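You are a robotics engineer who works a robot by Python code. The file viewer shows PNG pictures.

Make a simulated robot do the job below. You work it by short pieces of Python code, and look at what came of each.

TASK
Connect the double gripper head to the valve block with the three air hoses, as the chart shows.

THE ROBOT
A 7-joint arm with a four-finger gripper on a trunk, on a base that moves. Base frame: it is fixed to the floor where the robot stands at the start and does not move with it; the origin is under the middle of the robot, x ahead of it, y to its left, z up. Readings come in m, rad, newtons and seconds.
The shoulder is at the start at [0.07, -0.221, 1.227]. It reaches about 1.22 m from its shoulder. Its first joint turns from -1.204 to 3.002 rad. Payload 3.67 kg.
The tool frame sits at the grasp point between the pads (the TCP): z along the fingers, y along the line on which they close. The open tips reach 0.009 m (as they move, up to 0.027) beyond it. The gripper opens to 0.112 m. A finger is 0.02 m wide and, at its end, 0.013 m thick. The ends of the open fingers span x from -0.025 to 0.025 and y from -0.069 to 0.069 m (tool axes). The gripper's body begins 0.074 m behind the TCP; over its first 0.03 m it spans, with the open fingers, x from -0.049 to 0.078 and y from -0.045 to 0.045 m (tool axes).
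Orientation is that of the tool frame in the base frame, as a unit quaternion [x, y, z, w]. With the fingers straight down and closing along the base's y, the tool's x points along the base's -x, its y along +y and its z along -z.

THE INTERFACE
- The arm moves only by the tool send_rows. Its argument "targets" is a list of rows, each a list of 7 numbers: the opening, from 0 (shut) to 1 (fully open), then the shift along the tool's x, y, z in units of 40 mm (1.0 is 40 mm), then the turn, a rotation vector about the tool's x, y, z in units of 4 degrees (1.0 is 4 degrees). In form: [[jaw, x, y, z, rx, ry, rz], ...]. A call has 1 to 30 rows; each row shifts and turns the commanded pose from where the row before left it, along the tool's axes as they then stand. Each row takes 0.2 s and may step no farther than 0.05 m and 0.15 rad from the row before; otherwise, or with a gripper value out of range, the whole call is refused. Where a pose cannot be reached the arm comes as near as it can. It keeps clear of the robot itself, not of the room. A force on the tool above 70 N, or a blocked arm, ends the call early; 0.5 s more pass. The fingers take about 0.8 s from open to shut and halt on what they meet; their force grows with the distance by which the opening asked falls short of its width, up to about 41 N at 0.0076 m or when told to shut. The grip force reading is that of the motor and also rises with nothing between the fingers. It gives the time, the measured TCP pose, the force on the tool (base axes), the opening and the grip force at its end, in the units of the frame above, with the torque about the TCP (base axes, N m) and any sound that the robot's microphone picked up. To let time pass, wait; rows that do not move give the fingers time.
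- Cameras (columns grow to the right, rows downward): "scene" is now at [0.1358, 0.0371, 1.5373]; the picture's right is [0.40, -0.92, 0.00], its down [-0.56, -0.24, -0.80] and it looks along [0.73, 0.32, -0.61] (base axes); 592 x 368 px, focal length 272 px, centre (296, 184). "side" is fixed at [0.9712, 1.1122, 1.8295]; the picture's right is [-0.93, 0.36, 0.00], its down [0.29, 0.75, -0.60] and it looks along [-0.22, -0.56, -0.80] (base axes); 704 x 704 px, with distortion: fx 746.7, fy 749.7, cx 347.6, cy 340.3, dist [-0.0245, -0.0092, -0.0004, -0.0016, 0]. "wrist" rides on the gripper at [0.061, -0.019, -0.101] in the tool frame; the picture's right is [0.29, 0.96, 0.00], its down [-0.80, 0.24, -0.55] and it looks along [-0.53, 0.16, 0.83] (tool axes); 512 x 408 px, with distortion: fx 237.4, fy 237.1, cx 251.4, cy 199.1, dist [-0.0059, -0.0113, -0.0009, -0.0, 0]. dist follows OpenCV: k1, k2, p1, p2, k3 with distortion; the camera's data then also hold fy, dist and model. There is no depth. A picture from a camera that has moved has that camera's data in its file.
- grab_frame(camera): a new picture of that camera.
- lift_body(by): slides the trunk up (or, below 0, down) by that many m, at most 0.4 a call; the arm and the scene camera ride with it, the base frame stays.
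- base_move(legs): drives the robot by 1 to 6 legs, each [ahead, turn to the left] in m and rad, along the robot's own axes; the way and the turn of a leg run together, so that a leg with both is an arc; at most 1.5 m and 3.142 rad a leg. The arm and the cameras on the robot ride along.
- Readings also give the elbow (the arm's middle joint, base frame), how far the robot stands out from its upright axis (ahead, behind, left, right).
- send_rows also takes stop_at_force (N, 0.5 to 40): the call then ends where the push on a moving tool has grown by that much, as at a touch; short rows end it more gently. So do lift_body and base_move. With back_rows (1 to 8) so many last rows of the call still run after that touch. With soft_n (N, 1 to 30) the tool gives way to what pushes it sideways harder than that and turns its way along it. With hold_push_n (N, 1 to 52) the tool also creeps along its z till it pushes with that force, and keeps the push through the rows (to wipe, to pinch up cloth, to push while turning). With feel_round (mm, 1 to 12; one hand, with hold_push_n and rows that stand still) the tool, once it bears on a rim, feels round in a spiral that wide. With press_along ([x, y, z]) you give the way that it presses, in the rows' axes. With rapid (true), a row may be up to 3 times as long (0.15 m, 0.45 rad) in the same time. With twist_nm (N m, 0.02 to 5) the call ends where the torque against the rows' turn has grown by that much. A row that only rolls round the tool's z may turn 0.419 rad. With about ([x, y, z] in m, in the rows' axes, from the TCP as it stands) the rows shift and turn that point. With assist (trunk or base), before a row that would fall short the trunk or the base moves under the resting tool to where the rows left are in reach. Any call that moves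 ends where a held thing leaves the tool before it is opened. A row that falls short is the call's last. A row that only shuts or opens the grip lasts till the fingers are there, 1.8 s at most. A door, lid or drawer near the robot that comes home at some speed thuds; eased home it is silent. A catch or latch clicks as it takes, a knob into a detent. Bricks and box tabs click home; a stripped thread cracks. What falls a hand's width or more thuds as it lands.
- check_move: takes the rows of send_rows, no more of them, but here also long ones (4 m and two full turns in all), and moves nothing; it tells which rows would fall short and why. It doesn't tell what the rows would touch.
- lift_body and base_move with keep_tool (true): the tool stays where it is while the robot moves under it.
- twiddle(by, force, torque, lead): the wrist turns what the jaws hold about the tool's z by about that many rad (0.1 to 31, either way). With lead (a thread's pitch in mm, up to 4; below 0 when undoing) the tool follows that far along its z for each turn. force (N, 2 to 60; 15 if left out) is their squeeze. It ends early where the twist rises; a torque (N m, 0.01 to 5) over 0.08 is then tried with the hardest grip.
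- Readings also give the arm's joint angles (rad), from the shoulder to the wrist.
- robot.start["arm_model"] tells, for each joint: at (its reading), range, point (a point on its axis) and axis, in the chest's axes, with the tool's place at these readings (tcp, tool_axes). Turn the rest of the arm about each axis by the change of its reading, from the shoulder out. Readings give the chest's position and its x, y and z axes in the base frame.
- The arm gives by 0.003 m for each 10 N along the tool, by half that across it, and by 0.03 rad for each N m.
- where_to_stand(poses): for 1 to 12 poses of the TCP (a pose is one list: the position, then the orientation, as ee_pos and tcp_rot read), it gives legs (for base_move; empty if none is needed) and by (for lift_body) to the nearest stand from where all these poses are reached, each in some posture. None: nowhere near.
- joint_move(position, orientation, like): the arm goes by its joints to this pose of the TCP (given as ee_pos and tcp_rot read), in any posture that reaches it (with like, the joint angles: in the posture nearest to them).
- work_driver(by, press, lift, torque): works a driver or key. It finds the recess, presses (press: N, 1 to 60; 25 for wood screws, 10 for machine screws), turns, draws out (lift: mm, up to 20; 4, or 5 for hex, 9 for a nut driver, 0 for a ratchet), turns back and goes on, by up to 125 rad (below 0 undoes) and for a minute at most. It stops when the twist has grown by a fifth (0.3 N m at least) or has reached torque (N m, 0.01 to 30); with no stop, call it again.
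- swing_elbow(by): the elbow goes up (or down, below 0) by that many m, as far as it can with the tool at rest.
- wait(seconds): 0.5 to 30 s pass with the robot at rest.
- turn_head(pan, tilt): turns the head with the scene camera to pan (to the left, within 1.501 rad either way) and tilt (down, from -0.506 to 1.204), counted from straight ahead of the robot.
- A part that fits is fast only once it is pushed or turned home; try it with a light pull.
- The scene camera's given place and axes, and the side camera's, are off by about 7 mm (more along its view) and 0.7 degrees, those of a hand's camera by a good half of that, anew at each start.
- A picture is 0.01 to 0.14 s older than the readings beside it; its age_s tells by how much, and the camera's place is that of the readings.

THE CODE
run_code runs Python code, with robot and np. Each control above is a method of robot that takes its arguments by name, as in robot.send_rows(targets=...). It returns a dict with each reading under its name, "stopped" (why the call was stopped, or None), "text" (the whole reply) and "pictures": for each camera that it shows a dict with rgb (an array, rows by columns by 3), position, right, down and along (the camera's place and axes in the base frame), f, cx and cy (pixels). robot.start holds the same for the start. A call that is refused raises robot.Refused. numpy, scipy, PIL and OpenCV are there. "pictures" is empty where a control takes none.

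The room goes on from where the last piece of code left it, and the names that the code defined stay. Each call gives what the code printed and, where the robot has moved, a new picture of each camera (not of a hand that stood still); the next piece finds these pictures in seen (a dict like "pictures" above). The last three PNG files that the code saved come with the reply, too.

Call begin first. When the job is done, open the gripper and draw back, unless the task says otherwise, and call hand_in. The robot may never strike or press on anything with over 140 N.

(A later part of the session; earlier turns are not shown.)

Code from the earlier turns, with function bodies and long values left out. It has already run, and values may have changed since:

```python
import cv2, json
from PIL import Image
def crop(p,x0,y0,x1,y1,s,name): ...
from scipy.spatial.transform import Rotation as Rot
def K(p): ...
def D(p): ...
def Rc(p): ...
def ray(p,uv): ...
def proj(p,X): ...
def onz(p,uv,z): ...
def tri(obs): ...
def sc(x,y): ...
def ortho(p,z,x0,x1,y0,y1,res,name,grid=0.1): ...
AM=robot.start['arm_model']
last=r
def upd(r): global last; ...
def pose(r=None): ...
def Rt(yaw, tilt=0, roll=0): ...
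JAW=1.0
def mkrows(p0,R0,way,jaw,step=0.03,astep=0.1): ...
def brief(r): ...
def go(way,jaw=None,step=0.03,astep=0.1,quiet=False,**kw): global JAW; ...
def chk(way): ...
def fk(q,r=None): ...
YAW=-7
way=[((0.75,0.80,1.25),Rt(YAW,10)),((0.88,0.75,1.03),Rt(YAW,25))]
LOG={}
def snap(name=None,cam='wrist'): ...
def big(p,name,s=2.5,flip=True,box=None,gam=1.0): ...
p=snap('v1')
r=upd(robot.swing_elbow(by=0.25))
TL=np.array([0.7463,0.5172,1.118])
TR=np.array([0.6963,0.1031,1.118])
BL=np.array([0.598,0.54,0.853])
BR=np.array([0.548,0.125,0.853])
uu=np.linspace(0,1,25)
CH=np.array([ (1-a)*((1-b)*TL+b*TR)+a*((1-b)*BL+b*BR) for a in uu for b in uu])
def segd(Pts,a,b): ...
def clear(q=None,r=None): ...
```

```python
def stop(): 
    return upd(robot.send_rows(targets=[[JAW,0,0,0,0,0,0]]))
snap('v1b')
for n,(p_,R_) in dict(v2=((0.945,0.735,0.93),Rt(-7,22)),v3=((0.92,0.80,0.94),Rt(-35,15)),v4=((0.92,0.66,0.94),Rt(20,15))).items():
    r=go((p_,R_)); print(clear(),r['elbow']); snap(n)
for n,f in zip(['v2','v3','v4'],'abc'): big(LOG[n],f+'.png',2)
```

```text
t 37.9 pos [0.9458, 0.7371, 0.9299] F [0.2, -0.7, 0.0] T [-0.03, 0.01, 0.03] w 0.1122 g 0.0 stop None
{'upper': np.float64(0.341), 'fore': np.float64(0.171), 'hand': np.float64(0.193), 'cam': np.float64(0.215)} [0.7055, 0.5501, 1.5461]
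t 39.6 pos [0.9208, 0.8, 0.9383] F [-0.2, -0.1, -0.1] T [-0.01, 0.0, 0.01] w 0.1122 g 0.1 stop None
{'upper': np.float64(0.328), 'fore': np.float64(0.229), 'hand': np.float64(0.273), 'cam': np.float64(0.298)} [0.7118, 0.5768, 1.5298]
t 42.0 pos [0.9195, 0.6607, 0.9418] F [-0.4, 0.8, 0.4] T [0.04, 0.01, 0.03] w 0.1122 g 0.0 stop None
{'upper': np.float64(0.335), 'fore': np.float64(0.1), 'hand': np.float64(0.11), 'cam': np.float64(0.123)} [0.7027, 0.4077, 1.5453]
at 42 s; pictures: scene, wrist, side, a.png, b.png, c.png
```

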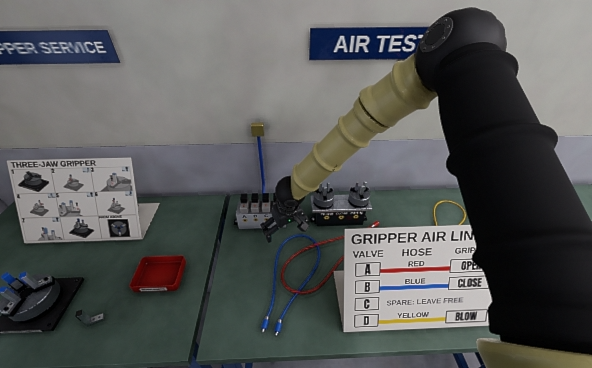

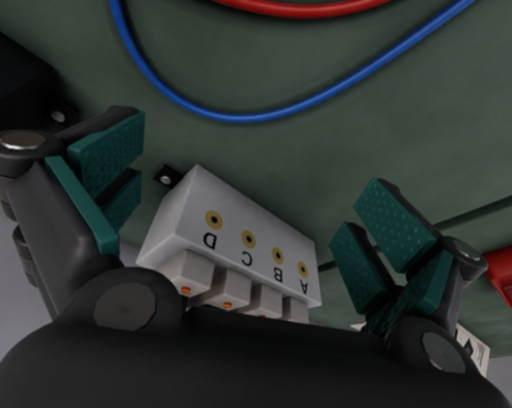

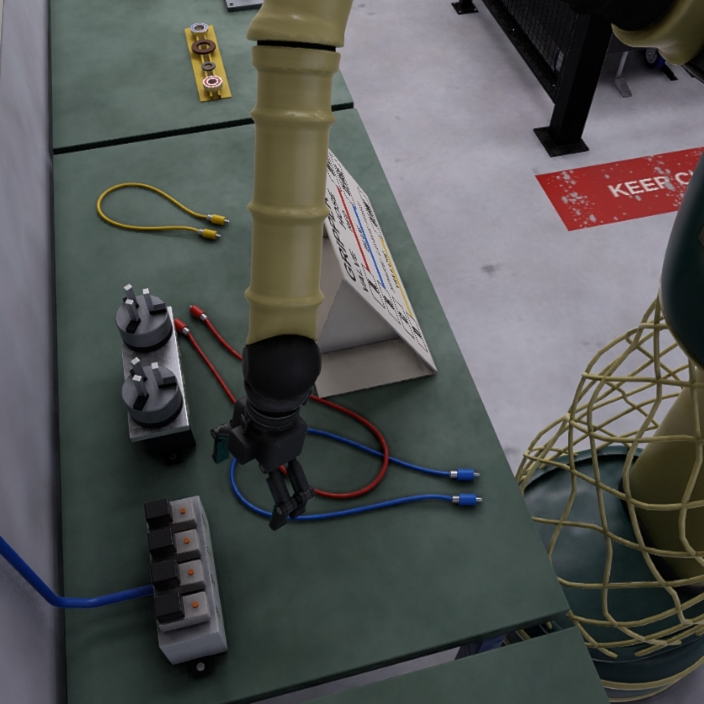

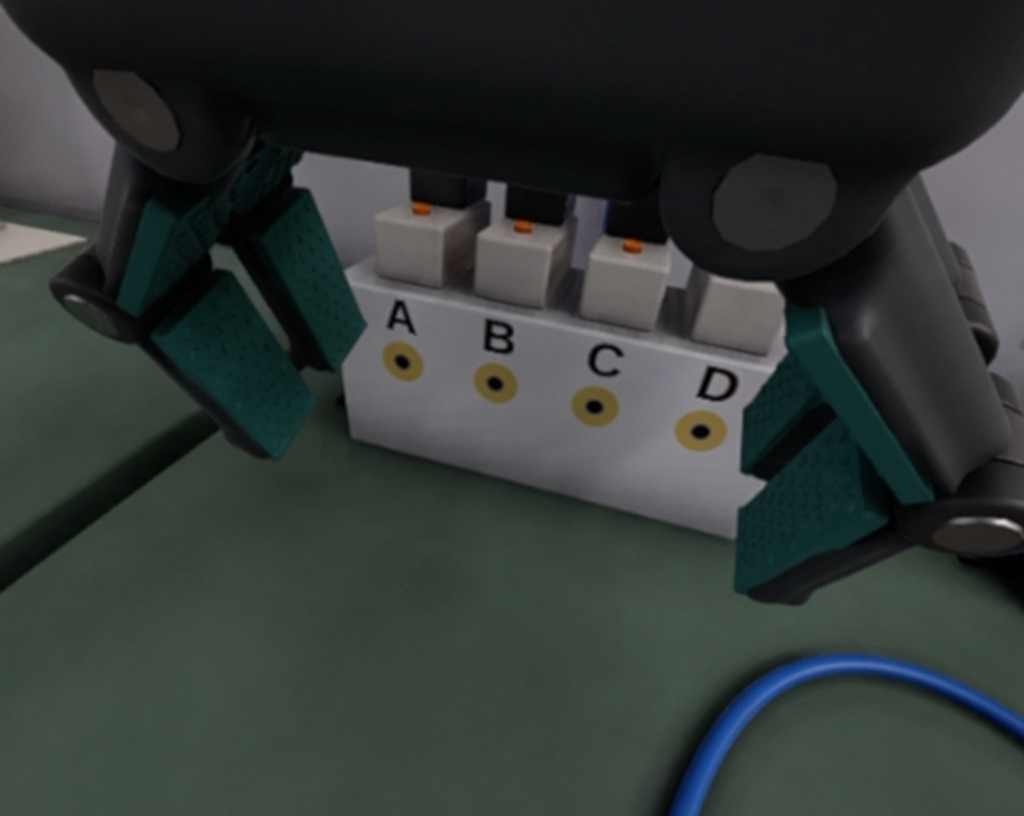

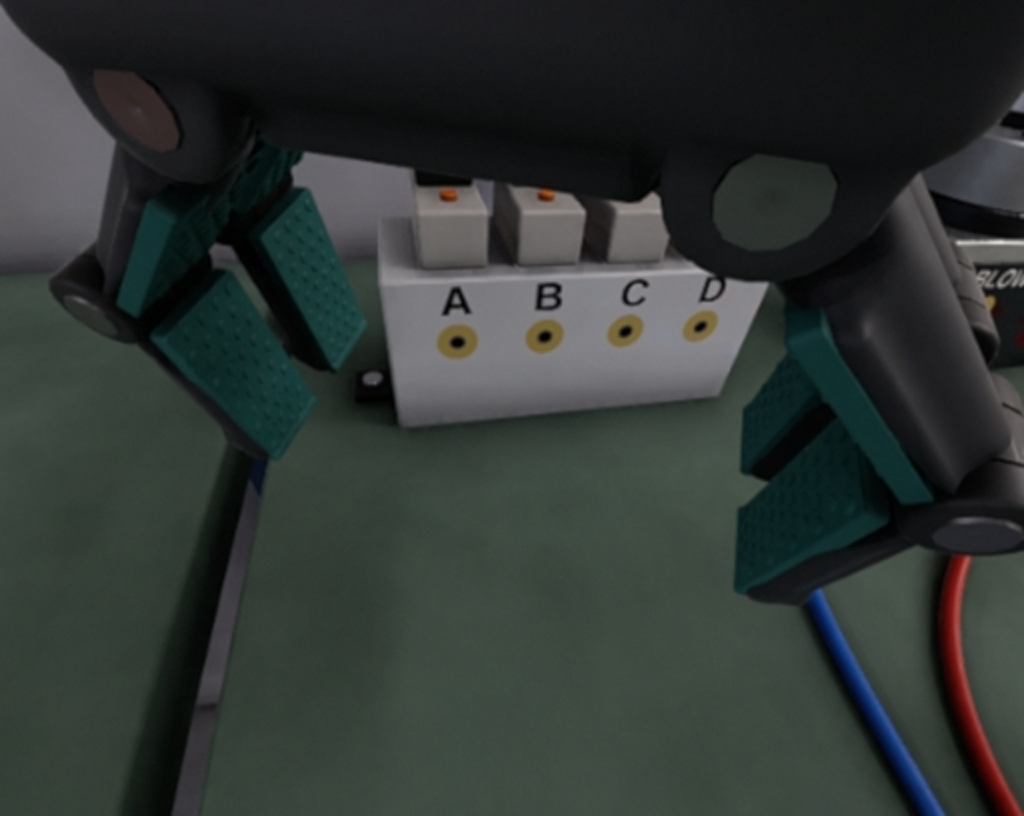

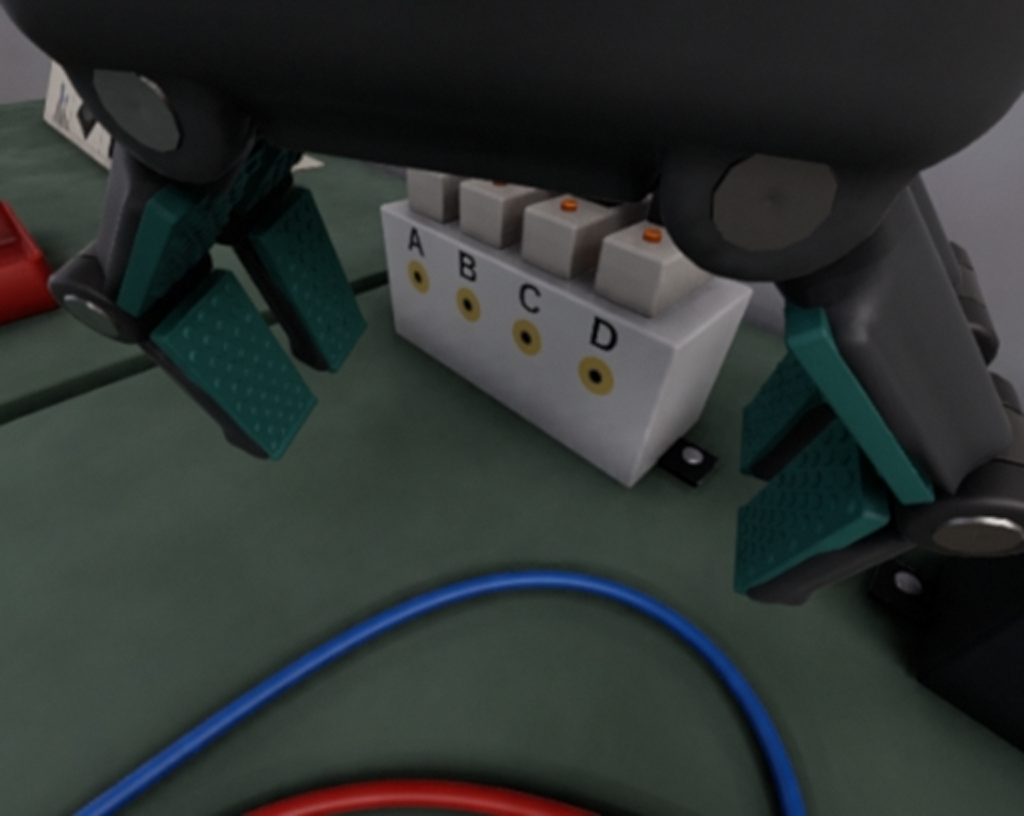

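```python
for n,(p_,R_) in dict(g1=((0.895,0.58,0.95),Rt(-45,12)),g2=((0.895,0.46,0.94),Rt(-12,10)),g3=((0.88,0.37,0.94),Rt(10,8))).items():
    r=go((p_,R_)); print(clear(),r['elbow']); snap(n)
    if min(clear().values())<0.03: break
for n,f in zip(['g1','g2','g3'],'abc'): big(LOG[n],f+'.png',2)
```

```text
t 44.8 pos [0.8946, 0.5805, 0.9498] F [0.5, 0.8, 0.0] T [0.01, 0.01, -0.01] w 0.1122 g 0.1 stop None
{'upper': np.float64(0.361), 'fore': np.float64(0.093), 'hand': np.float64(0.086), 'cam': np.float64(0.109)} [0.6919, 0.4249, 1.5789]
t 46.6 pos [0.894, 0.4587, 0.9402] F [-0.3, 0.2, -0.1] T [-0.02, -0.03, -0.02] w 0.1122 g 0.1 stop None
{'upper': np.float64(0.354), 'fore': np.float64(0.062), 'hand': np.float64(0.056), 'cam': np.float64(0.069)} [0.653, 0.2865, 1.5585]
t 48.1 pos [0.8788, 0.3691, 0.9402] F [-0.5, 0.1, -0.6] T [-0.03, 0.02, 0.0] w 0.1122 g 0.0 stop None
{'upper': np.float64(0.35), 'fore': np.float64(0.065), 'hand': np.float64(0.06), 'cam': np.float64(0.075)} [0.6, 0.1863, 1.5335]
at 48 s; pictures: scene, wrist, side, a.png, b.png, c.png
```

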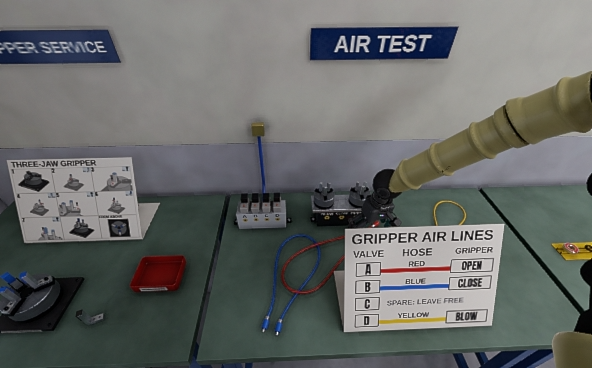

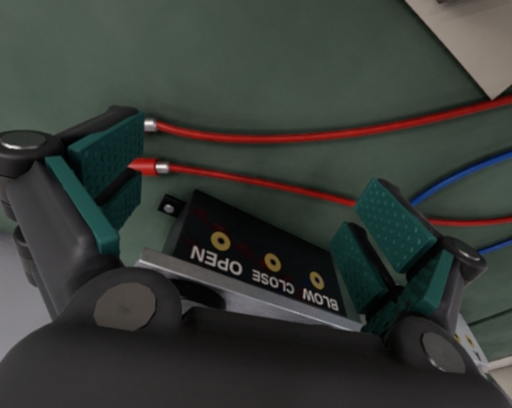

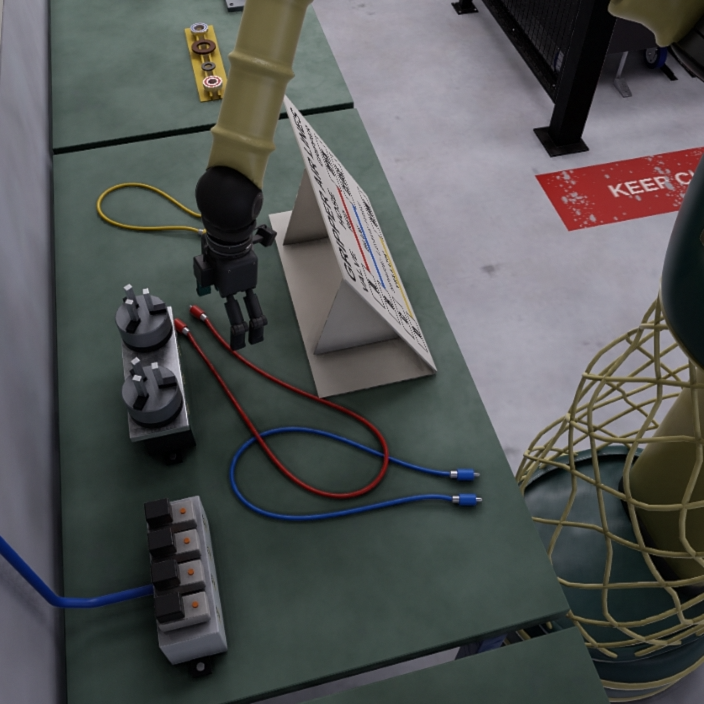

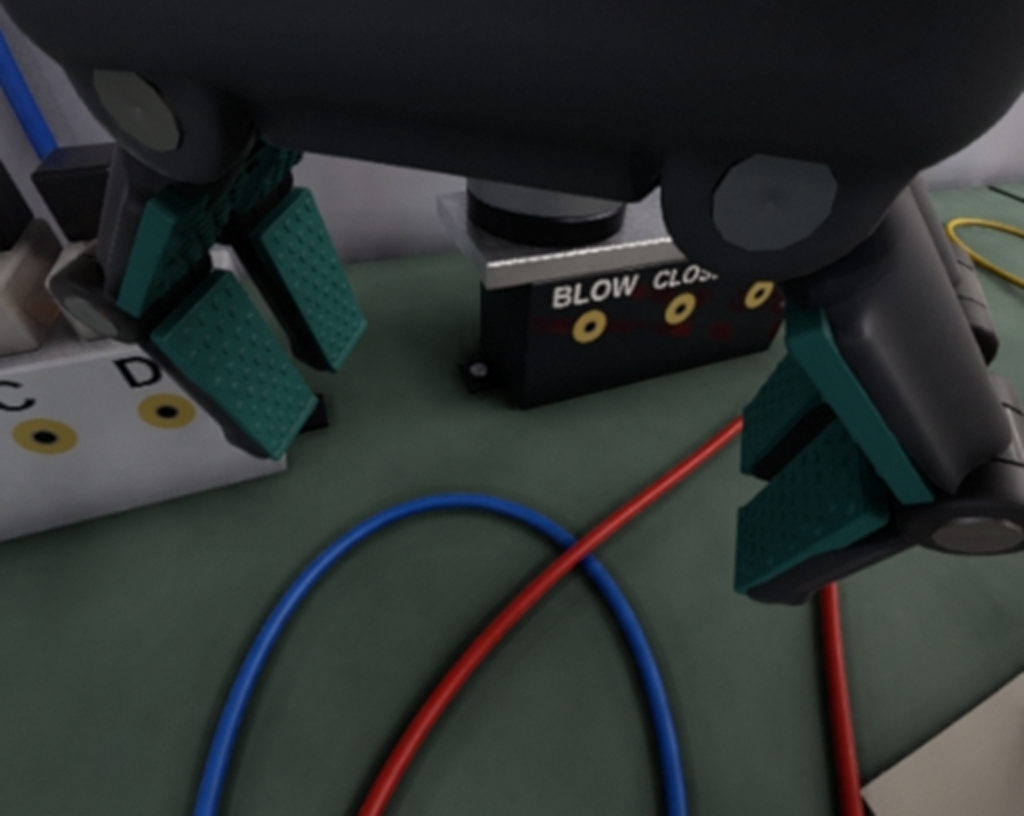

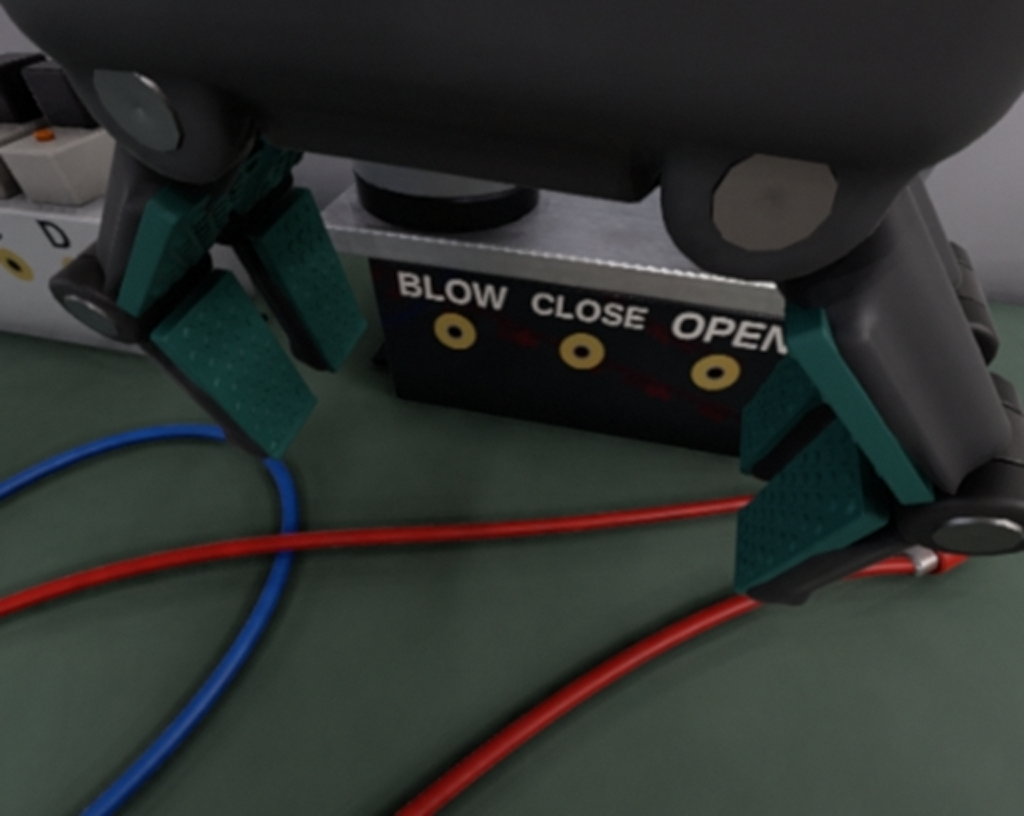

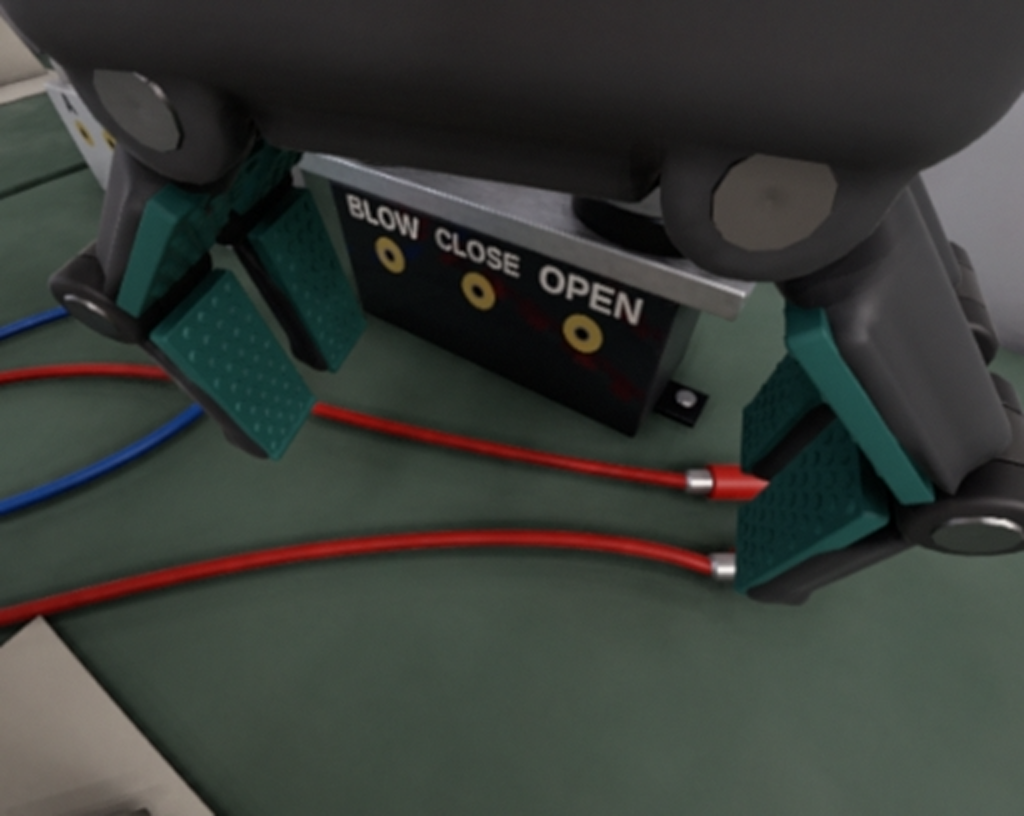

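```python
from scipy import ndimage as ndi
from scipy.optimize import least_squares
def rings(p,minA=25):
    im=p['rgb'].astype(float); s=4
    up=cv2.resize(im,None,fx=s,fy=s,interpolation=cv2.INTER_CUBIC)
    y=(np.minimum(up[...,0],up[...,1])-up[...,2]); m=(y>24)&(up[...,0]>up[...,1]-3)&(up[...,0]<up[...,1]*1.45)
    m=ndi.binary_fill_holes(m); L,n=ndi.label(m); out=[]
    for i in range(1,n+1):
        mm=L==i
        if mm.sum()<minA*s*s: continue
        c=cv2.findContours(mm.astype(np.uint8),cv2.RETR_EXTERNAL,cv2.CHAIN_APPROX_NONE)[0][0]
        (cx,cy),(a,b),ang=cv2.fitEllipse(c)
        q=mm.sum()/(np.pi*a*b/4)
        if 0.96<q<1.08 and min(a,b)/max(a,b)>0.35: out.append(((cx+.5)/s-.5,(cy+.5)/s-.5,a/s,b/s))
    return sorted(out,reverse=True)
for n in LOG: print(n,np.round(rings(LOG[n]),1).tolist())
for n in LOG:
    p=LOG[n];t,R=p['tcp']; print(n,R.T@(p['position']-t),np.degrees(Rot.from_matrix(R.T@Rc(p)).as_rotvec()))
```

```text
v1 [[281.6, 173.6, 9.6, 13.2], [251.5, 165.7, 10.1, 13.5], [220.0, 157.6, 10.3, 14.0], [187.4, 149.1, 10.5, 14.6], [20.8, 106.3, 11.5, 19.7]]
v1b [[281.2, 172.8, 9.4, 12.7], [251.1, 165.1, 10.0, 13.5], [219.8, 157.0, 10.5, 14.0], [187.2, 148.5, 10.7, 14.6], [20.9, 106.2, 11.5, 19.6]]
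v2 [[309.9, 226.7, 16.1, 21.6], [263.6, 215.9, 17.7, 21.9], [213.9, 204.3, 18.9, 22.8], [161.1, 192.0, 19.5, 25.4]]
v3 [[282.8, 236.5, 16.3, 19.7], [239.2, 239.3, 15.1, 18.9], [198.8, 241.9, 13.4, 18.6], [161.3, 244.5, 12.1, 18.5]]
v4 [[302.2, 269.1, 7.4, 15.8], [277.3, 255.2, 9.1, 16.8], [248.0, 238.8, 11.3, 18.0], [213.4, 219.5, 14.0, 20.0]]
g1 [[489.0, 189.3, 16.4, 31.4], [428.1, 201.9, 16.2, 27.6], [216.6, 244.3, 13.2, 18.8], [171.4, 253.2, 11.0, 18.4], [132.2, 260.4, 9.4, 16.6]]
g2 [[503.9, 275.1, 7.9, 21.0], [284.0, 242.0, 16.1, 21.1], [220.5, 231.9, 17.4, 21.6], [153.7, 221.4, 17.2, 24.2]]
g3 [[316.3, 280.1, 9.7, 19.8], [272.2, 262.0, 13.0, 20.0], [220.1, 240.7, 16.1, 21.2]]
v1 [ 0.0617 -0.0187 -0.1001] [-28.8978 -21.5096  70.9563]
v1b [ 0.0613 -0.0158 -0.1007] [-28.8538 -21.4863  70.9825]
v2 [ 0.061  -0.0169 -0.1016] [-28.9788 -21.4837  70.9911]
v3 [ 0.0614 -0.0184 -0.1026] [-28.78   -21.5739  70.9936]
v4 [ 0.0628 -0.019  -0.1012] [-28.9521 -21.3644  71.0806]
g1 [ 0.0604 -0.0183 -0.1026] [-28.9615 -21.4972  71.0455]
g2 [ 0.0598 -0.0187 -0.1015] [-28.8972 -21.4841  71.1211]
g3 [ 0.0611 -0.0174 -0.1019] [-28.9427 -21.2735  71.159 ]
at 48 s; pictures: none, as the robot has not moved
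```

```python
names=dict(v1=['A','B','C','D','BLOW'],v1b=['A','B','C','D','BLOW'],v2=list('ABCD'),v3=list('ABCD'),v4=list('ABCD'),g1=['C','D','BLOW','CLOSE','OPEN'],g2=['C','BLOW','CLOSE','OPEN'],g3=['BLOW','CLOSE','OPEN'])
OBS=[(n,k,np.array(r_[:2])) for n in names for k,r_ in zip(names[n],rings(LOG[n]))]
keys=['A','B','C','D','BLOW','CLOSE','OPEN']
X0={k:tri([(LOG[n],uv) for n,kk,uv in OBS if kk==k]) for k in keys}
for k in keys: print(k,X0[k])
def corr(p,c):
    q=dict(p);R=Rc(p); U,_,Vt=np.linalg.svd(R);R=U@Vt
    q['position']=p['position']+R@c[:3]; R2=R@Rot.from_rotvec(c[3:6]).as_matrix()
    q['right'],q['down'],q['along']=R2.T; return q
Tm=np.array([0.0612,-0.0185,-0.1013]);Rm=Rot.from_rotvec(np.radians([-28.92,-21.46,71.04])).as_matrix()
def fromtcp(p):
    q=dict(p);t,R=p['tcp'];q['position']=t+R@Tm;q['right'],q['down'],q['along']=(R@Rm).T;return q
for mode in (lambda p:p,fromtcp):
    def res(x):
        X=dict(zip(keys,x[6:].reshape(-1,3)));o=[]
        for n,k,uv in OBS: o+=list(proj(corr(mode(LOG[n]),x[:6]),X[k])-uv)
        return np.r_[o,x[:3]/0.004*0.3,x[3:6]/0.007*0.3]
    s=least_squares(res,np.r_[np.zeros(6),np.ravel([X0[k][0] for k in keys])])
    print('rms',np.sqrt(np.mean(s.fun[:-6]**2)),s.x[:6]); print(s.x[6:].reshape(-1,3))
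    cov=np.linalg.inv(s.jac.T@s.jac)*0.3**2; print(np.sqrt(np.diag(cov))[:9])
```

```text
A (array([1.0127, 0.7943, 0.9042]), [0.0005, 0.0003, 0.0002, 0.0005, 0.0004])
B (array([1.0084, 0.7547, 0.9043]), [0.0006, 0.0002, 0.0004, 0.0004, 0.0005])
C (array([1.0051, 0.7149, 0.9036]), [0.0007, 0.0002, 0.0008, 0.0006, 0.001, 0.0005, 0.0006])
D (array([1.0002, 0.6753, 0.9042]), [0.0007, 0.0003, 0.0009, 0.0006, 0.0009, 0.0006])
BLOW (array([0.9795, 0.4913, 0.905 ]), [0.0009, 0.0005, 0.0006, 0.0001, 0.0009])
CLOSE (array([0.9735, 0.4368, 0.9049]), [0.0008, 0.0003, 0.001])
OPEN (array([0.9676, 0.3821, 0.9048]), [0.0006, 0.0005, 0.001])
rms 0.2652297016827144 [-0.0026 -0.0003 -0.0012 -0.0017  0.0044  0.0016]
[[1.0127 0.793  0.9048]
 [1.0083 0.7533 0.9048]
 [1.004  0.7136 0.9048]
 [0.9995 0.674  0.905 ]
 [0.9796 0.4899 0.9053]
 [0.9731 0.4349 0.9056]
 [0.9671 0.3802 0.9054]]
[0.0004 0.001  0.0009 0.0013 0.0011 0.0008 0.0004 0.0003 0.0014]
rms 0.6709302931518091 [ 0.0003 -0.0028  0.0033  0.0053  0.0051  0.0077]
[[1.0137 0.7948 0.8987]
 [1.009  0.7552 0.8988]
 [1.0039 0.7156 0.8991]
 [0.9999 0.6761 0.8987]
 [0.9791 0.4923 0.8983]
 [0.9742 0.4375 0.8971]
 [0.9685 0.3821 0.8964]]
[0.0004 0.001  0.0009 0.0013 0.0011 0.0008 0.0004 0.0003 0.0014]
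at 48 s; pictures: none, as the robot has not moved
```

```python
def res(x):
    X=dict(zip(keys,x[6:].reshape(-1,3)));o=[]
    for n,k,uv in OBS: o+=list(proj(corr(LOG[n],x[:6]),X[k])-uv)
    return np.r_[o,x[:3]/0.004*0.3,x[3:6]/0.007*0.3]
s=least_squares(res,np.r_[np.zeros(6),np.ravel([X0[k][0] for k in keys])])
CAL=s.x[:6].copy(); PORT=dict(zip(keys,s.x[6:].reshape(-1,3)))
for n,(p_,R_) in dict(r1=((0.89,0.27,0.90),Rt(5,0)),r2=((0.875,0.27,0.90),Rt(-60,0))).items():
    r=go((p_,R_)); print(clear(),r['elbow']); snap(n)
    if min(clear().values())<0.03: break
for n,f in zip(['r1','r2'],'abc'): big(LOG[n],f+'.png',2.5)
```

```text
t 49.6 pos [0.8928, 0.2703, 0.9012] F [-0.6, -0.1, -0.2] T [-0.01, 0.03, 0.0] w 0.1122 g 0.0 stop None
  off by 0.0031 m 0.0 deg
{'upper': np.float64(0.305), 'fore': np.float64(0.079), 'hand': np.float64(0.11), 'cam': np.float64(0.12)} [0.5848, 0.1502, 1.4769]
t 53.0 pos [0.8745, 0.2701, 0.8996] F [0.5, 0.2, 0.3] T [-0.01, -0.04, 0.04] w 0.1122 g 0.1 stop None
{'upper': np.float64(0.335), 'fore': np.float64(0.073), 'hand': np.float64(0.091), 'cam': np.float64(0.108)} [0.6054, 0.1886, 1.5145]
at 53 s; pictures: scene, wrist, side, a.png, b.png
```

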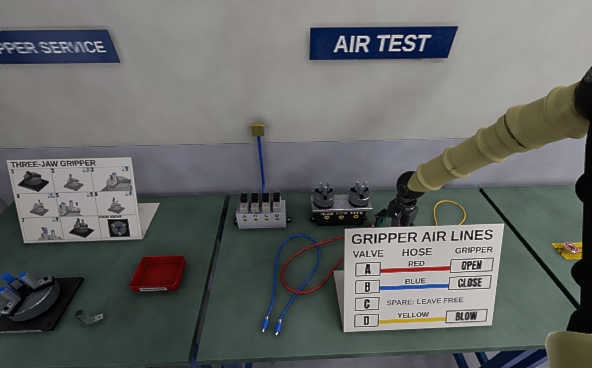

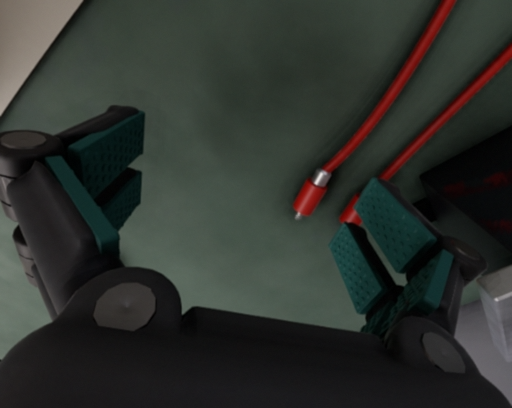

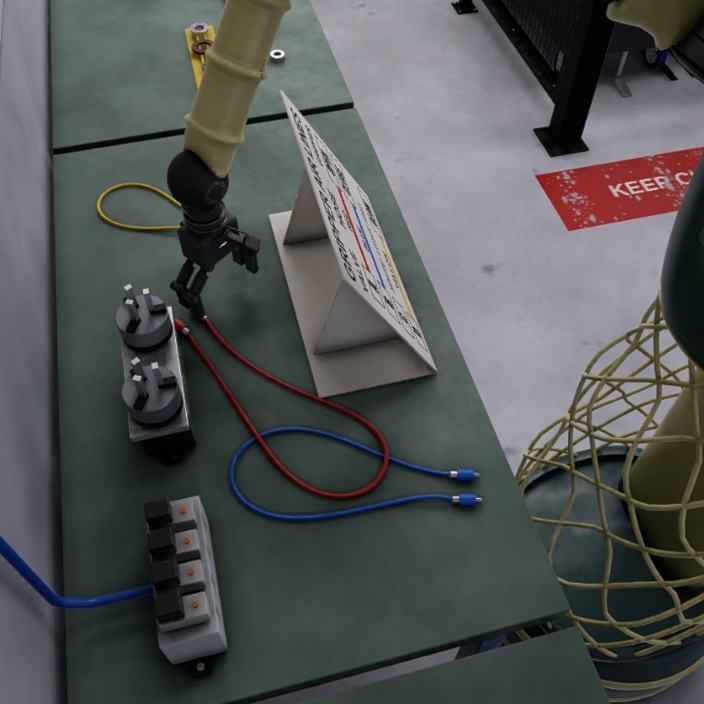

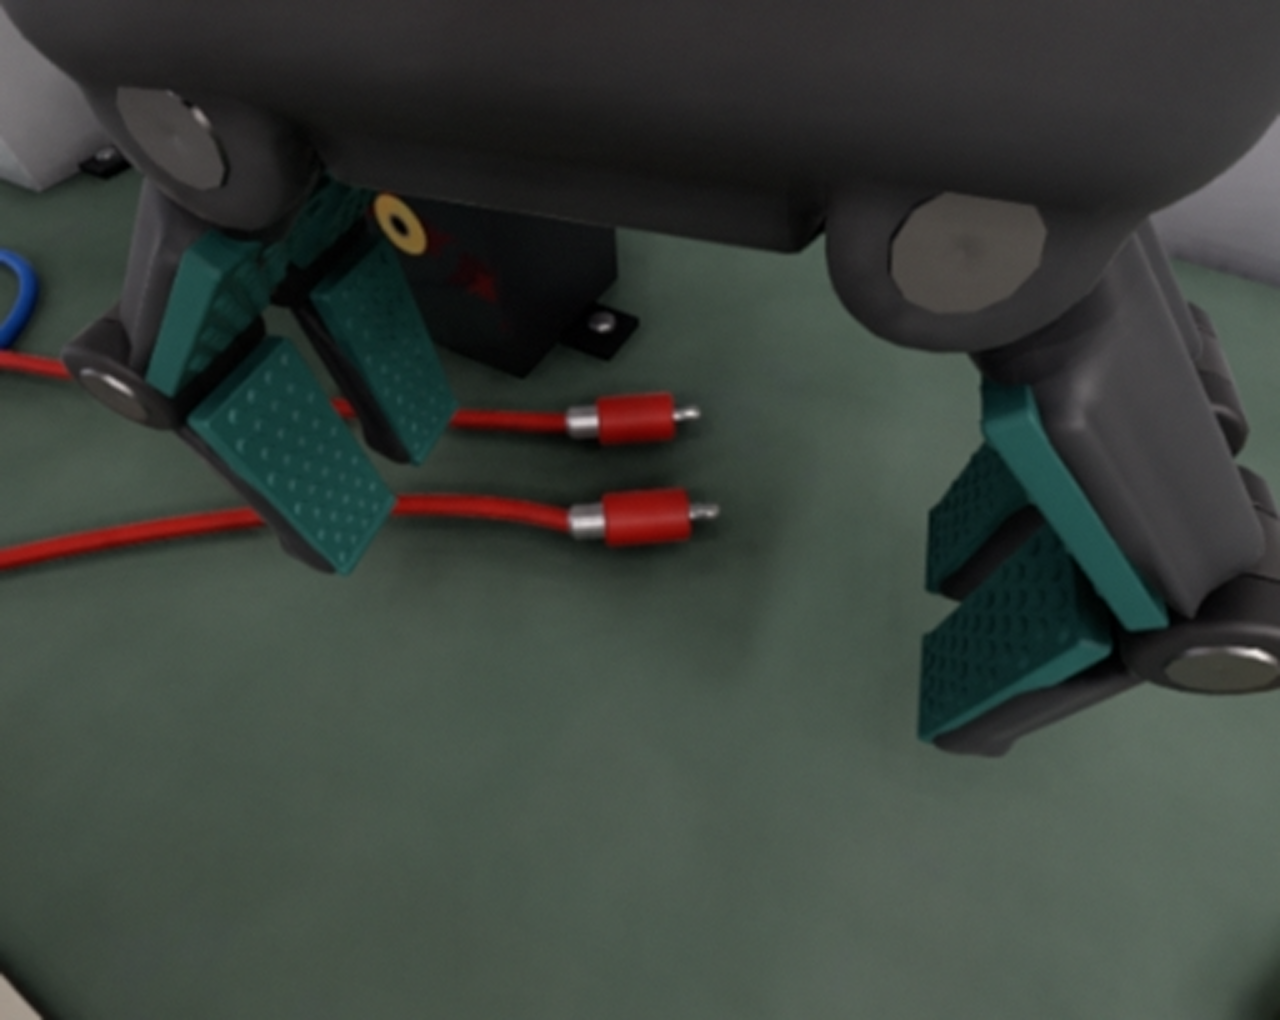

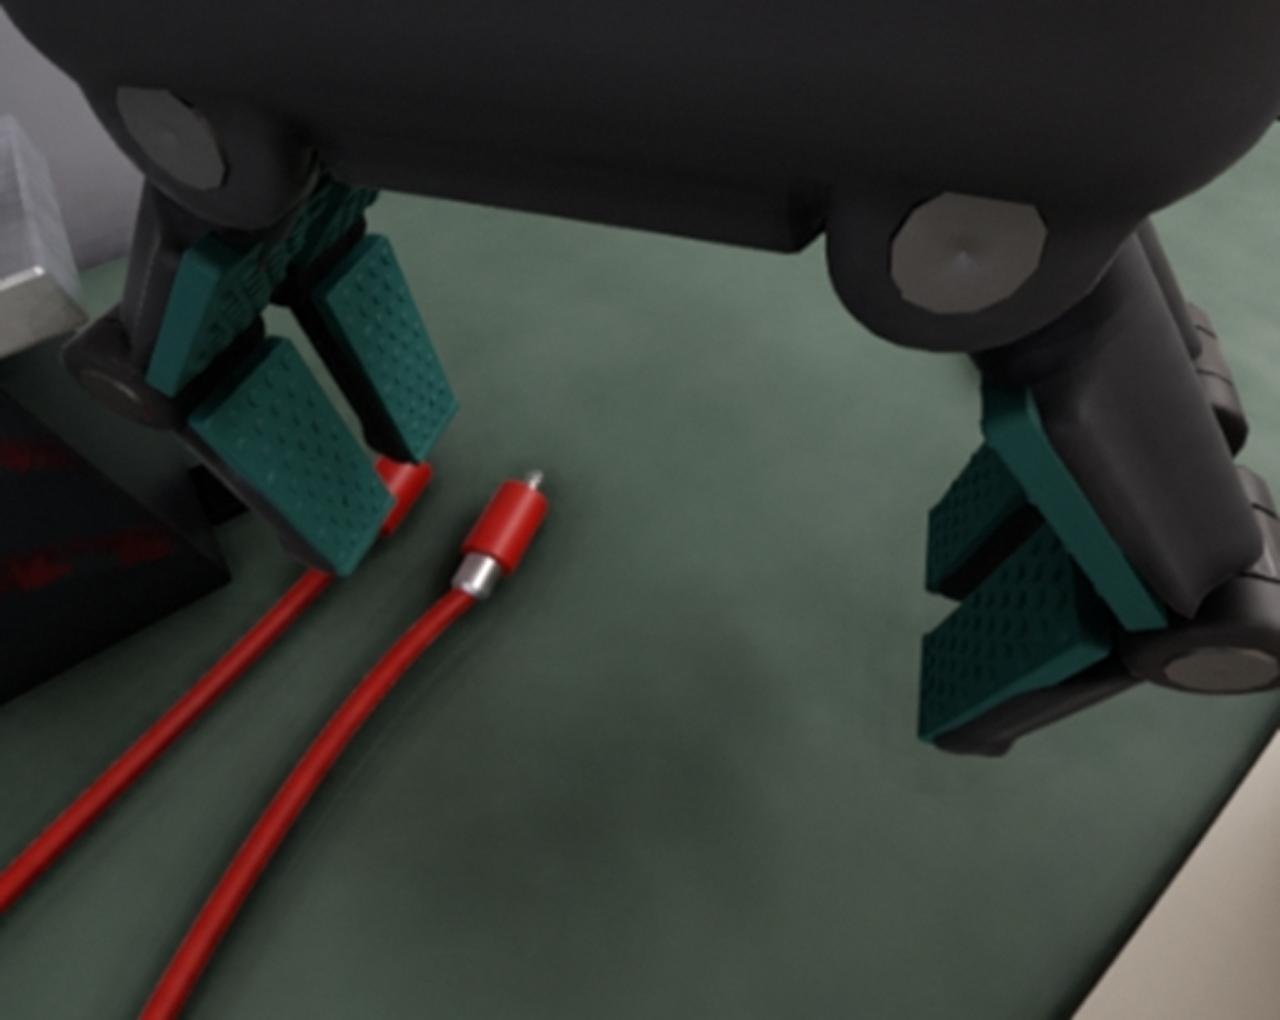

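```python
def uf(X,Y,s=2.5,box=(0,0,512,408)): return np.array([box[2]-(X+.5)/s-.5,box[3]-(Y+.5)/s-.5])
def C(n): return corr(LOG[n] if isinstance(n,str) else n,CAL)
print('tip',tri([(C('r1'),uf(717,512)),(C('r2'),uf(537,474))]))
print('ferrule end',tri([(C('r1'),uf(570,522)),(C('r2'),uf(470,587))]))
print('screw',tri([(C('r1'),uf(602,322)),(C('g3'),uf(686,398,2))]))
print('corner',tri([(C('r1'),uf(523,376)),(C('g3'),uf(633,435,2)),(C('r2'),uf(231,580))]))
print('valve corner',tri([(C('v1'),uf(845,727)),(C('v4'),uf(630,487,2)),(C('v3'),uf(719,396,2))]))
print('plate corner',tri([(C('r2'),uf(40,270)),(C('g3'),uf(744,292,2))]))
ortho(C('r1'),0.858,0.88,0.98,0.24,0.36,0.0001,'a.png',0.01);
r=go((pose()[0]+[0,0,0.03],Rt(-60,0)),jaw=0.15); r=stop(); brief(r); snap('f15'); big(LOG['f15'],'b.png')
crop(snap(cam='side'),150,180,300,360,6,'c.png')
```

```text
tip (array([0.9289, 0.263 , 0.8624]), [0.0012, 0.0012])
ferrule end (array([0.9078, 0.2993, 0.8667]), [0.0011, 0.0011])
screw (array([0.9961, 0.3296, 0.8624]), [0.0, 0.0])
corner (array([0.964 , 0.3465, 0.8561]), [0.0012, 0.0013, 0.0024])
valve corner (array([0.9965, 0.6436, 0.857 ]), [0.0011, 0.0004, 0.0008])
plate corner (array([0.9662, 0.3273, 0.9426]), [0.001, 0.001])
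t 54.0 pos [0.8727, 0.2723, 0.9299] F [-0.5, -0.8, -0.4] T [-0.01, 0.04, 0.0] w 0.0171 g 0.0 stop None
t 54.3 pos [0.8725, 0.2722, 0.9302] F [-0.7, -0.2, 0.4] T [-0.02, 0.0, -0.02] w 0.0171 g 0.1 stop None ('mean force', [0.06, 0.09, 0.07])
at 54 s; pictures: scene, wrist, side, a.png, b.png, c.png
```

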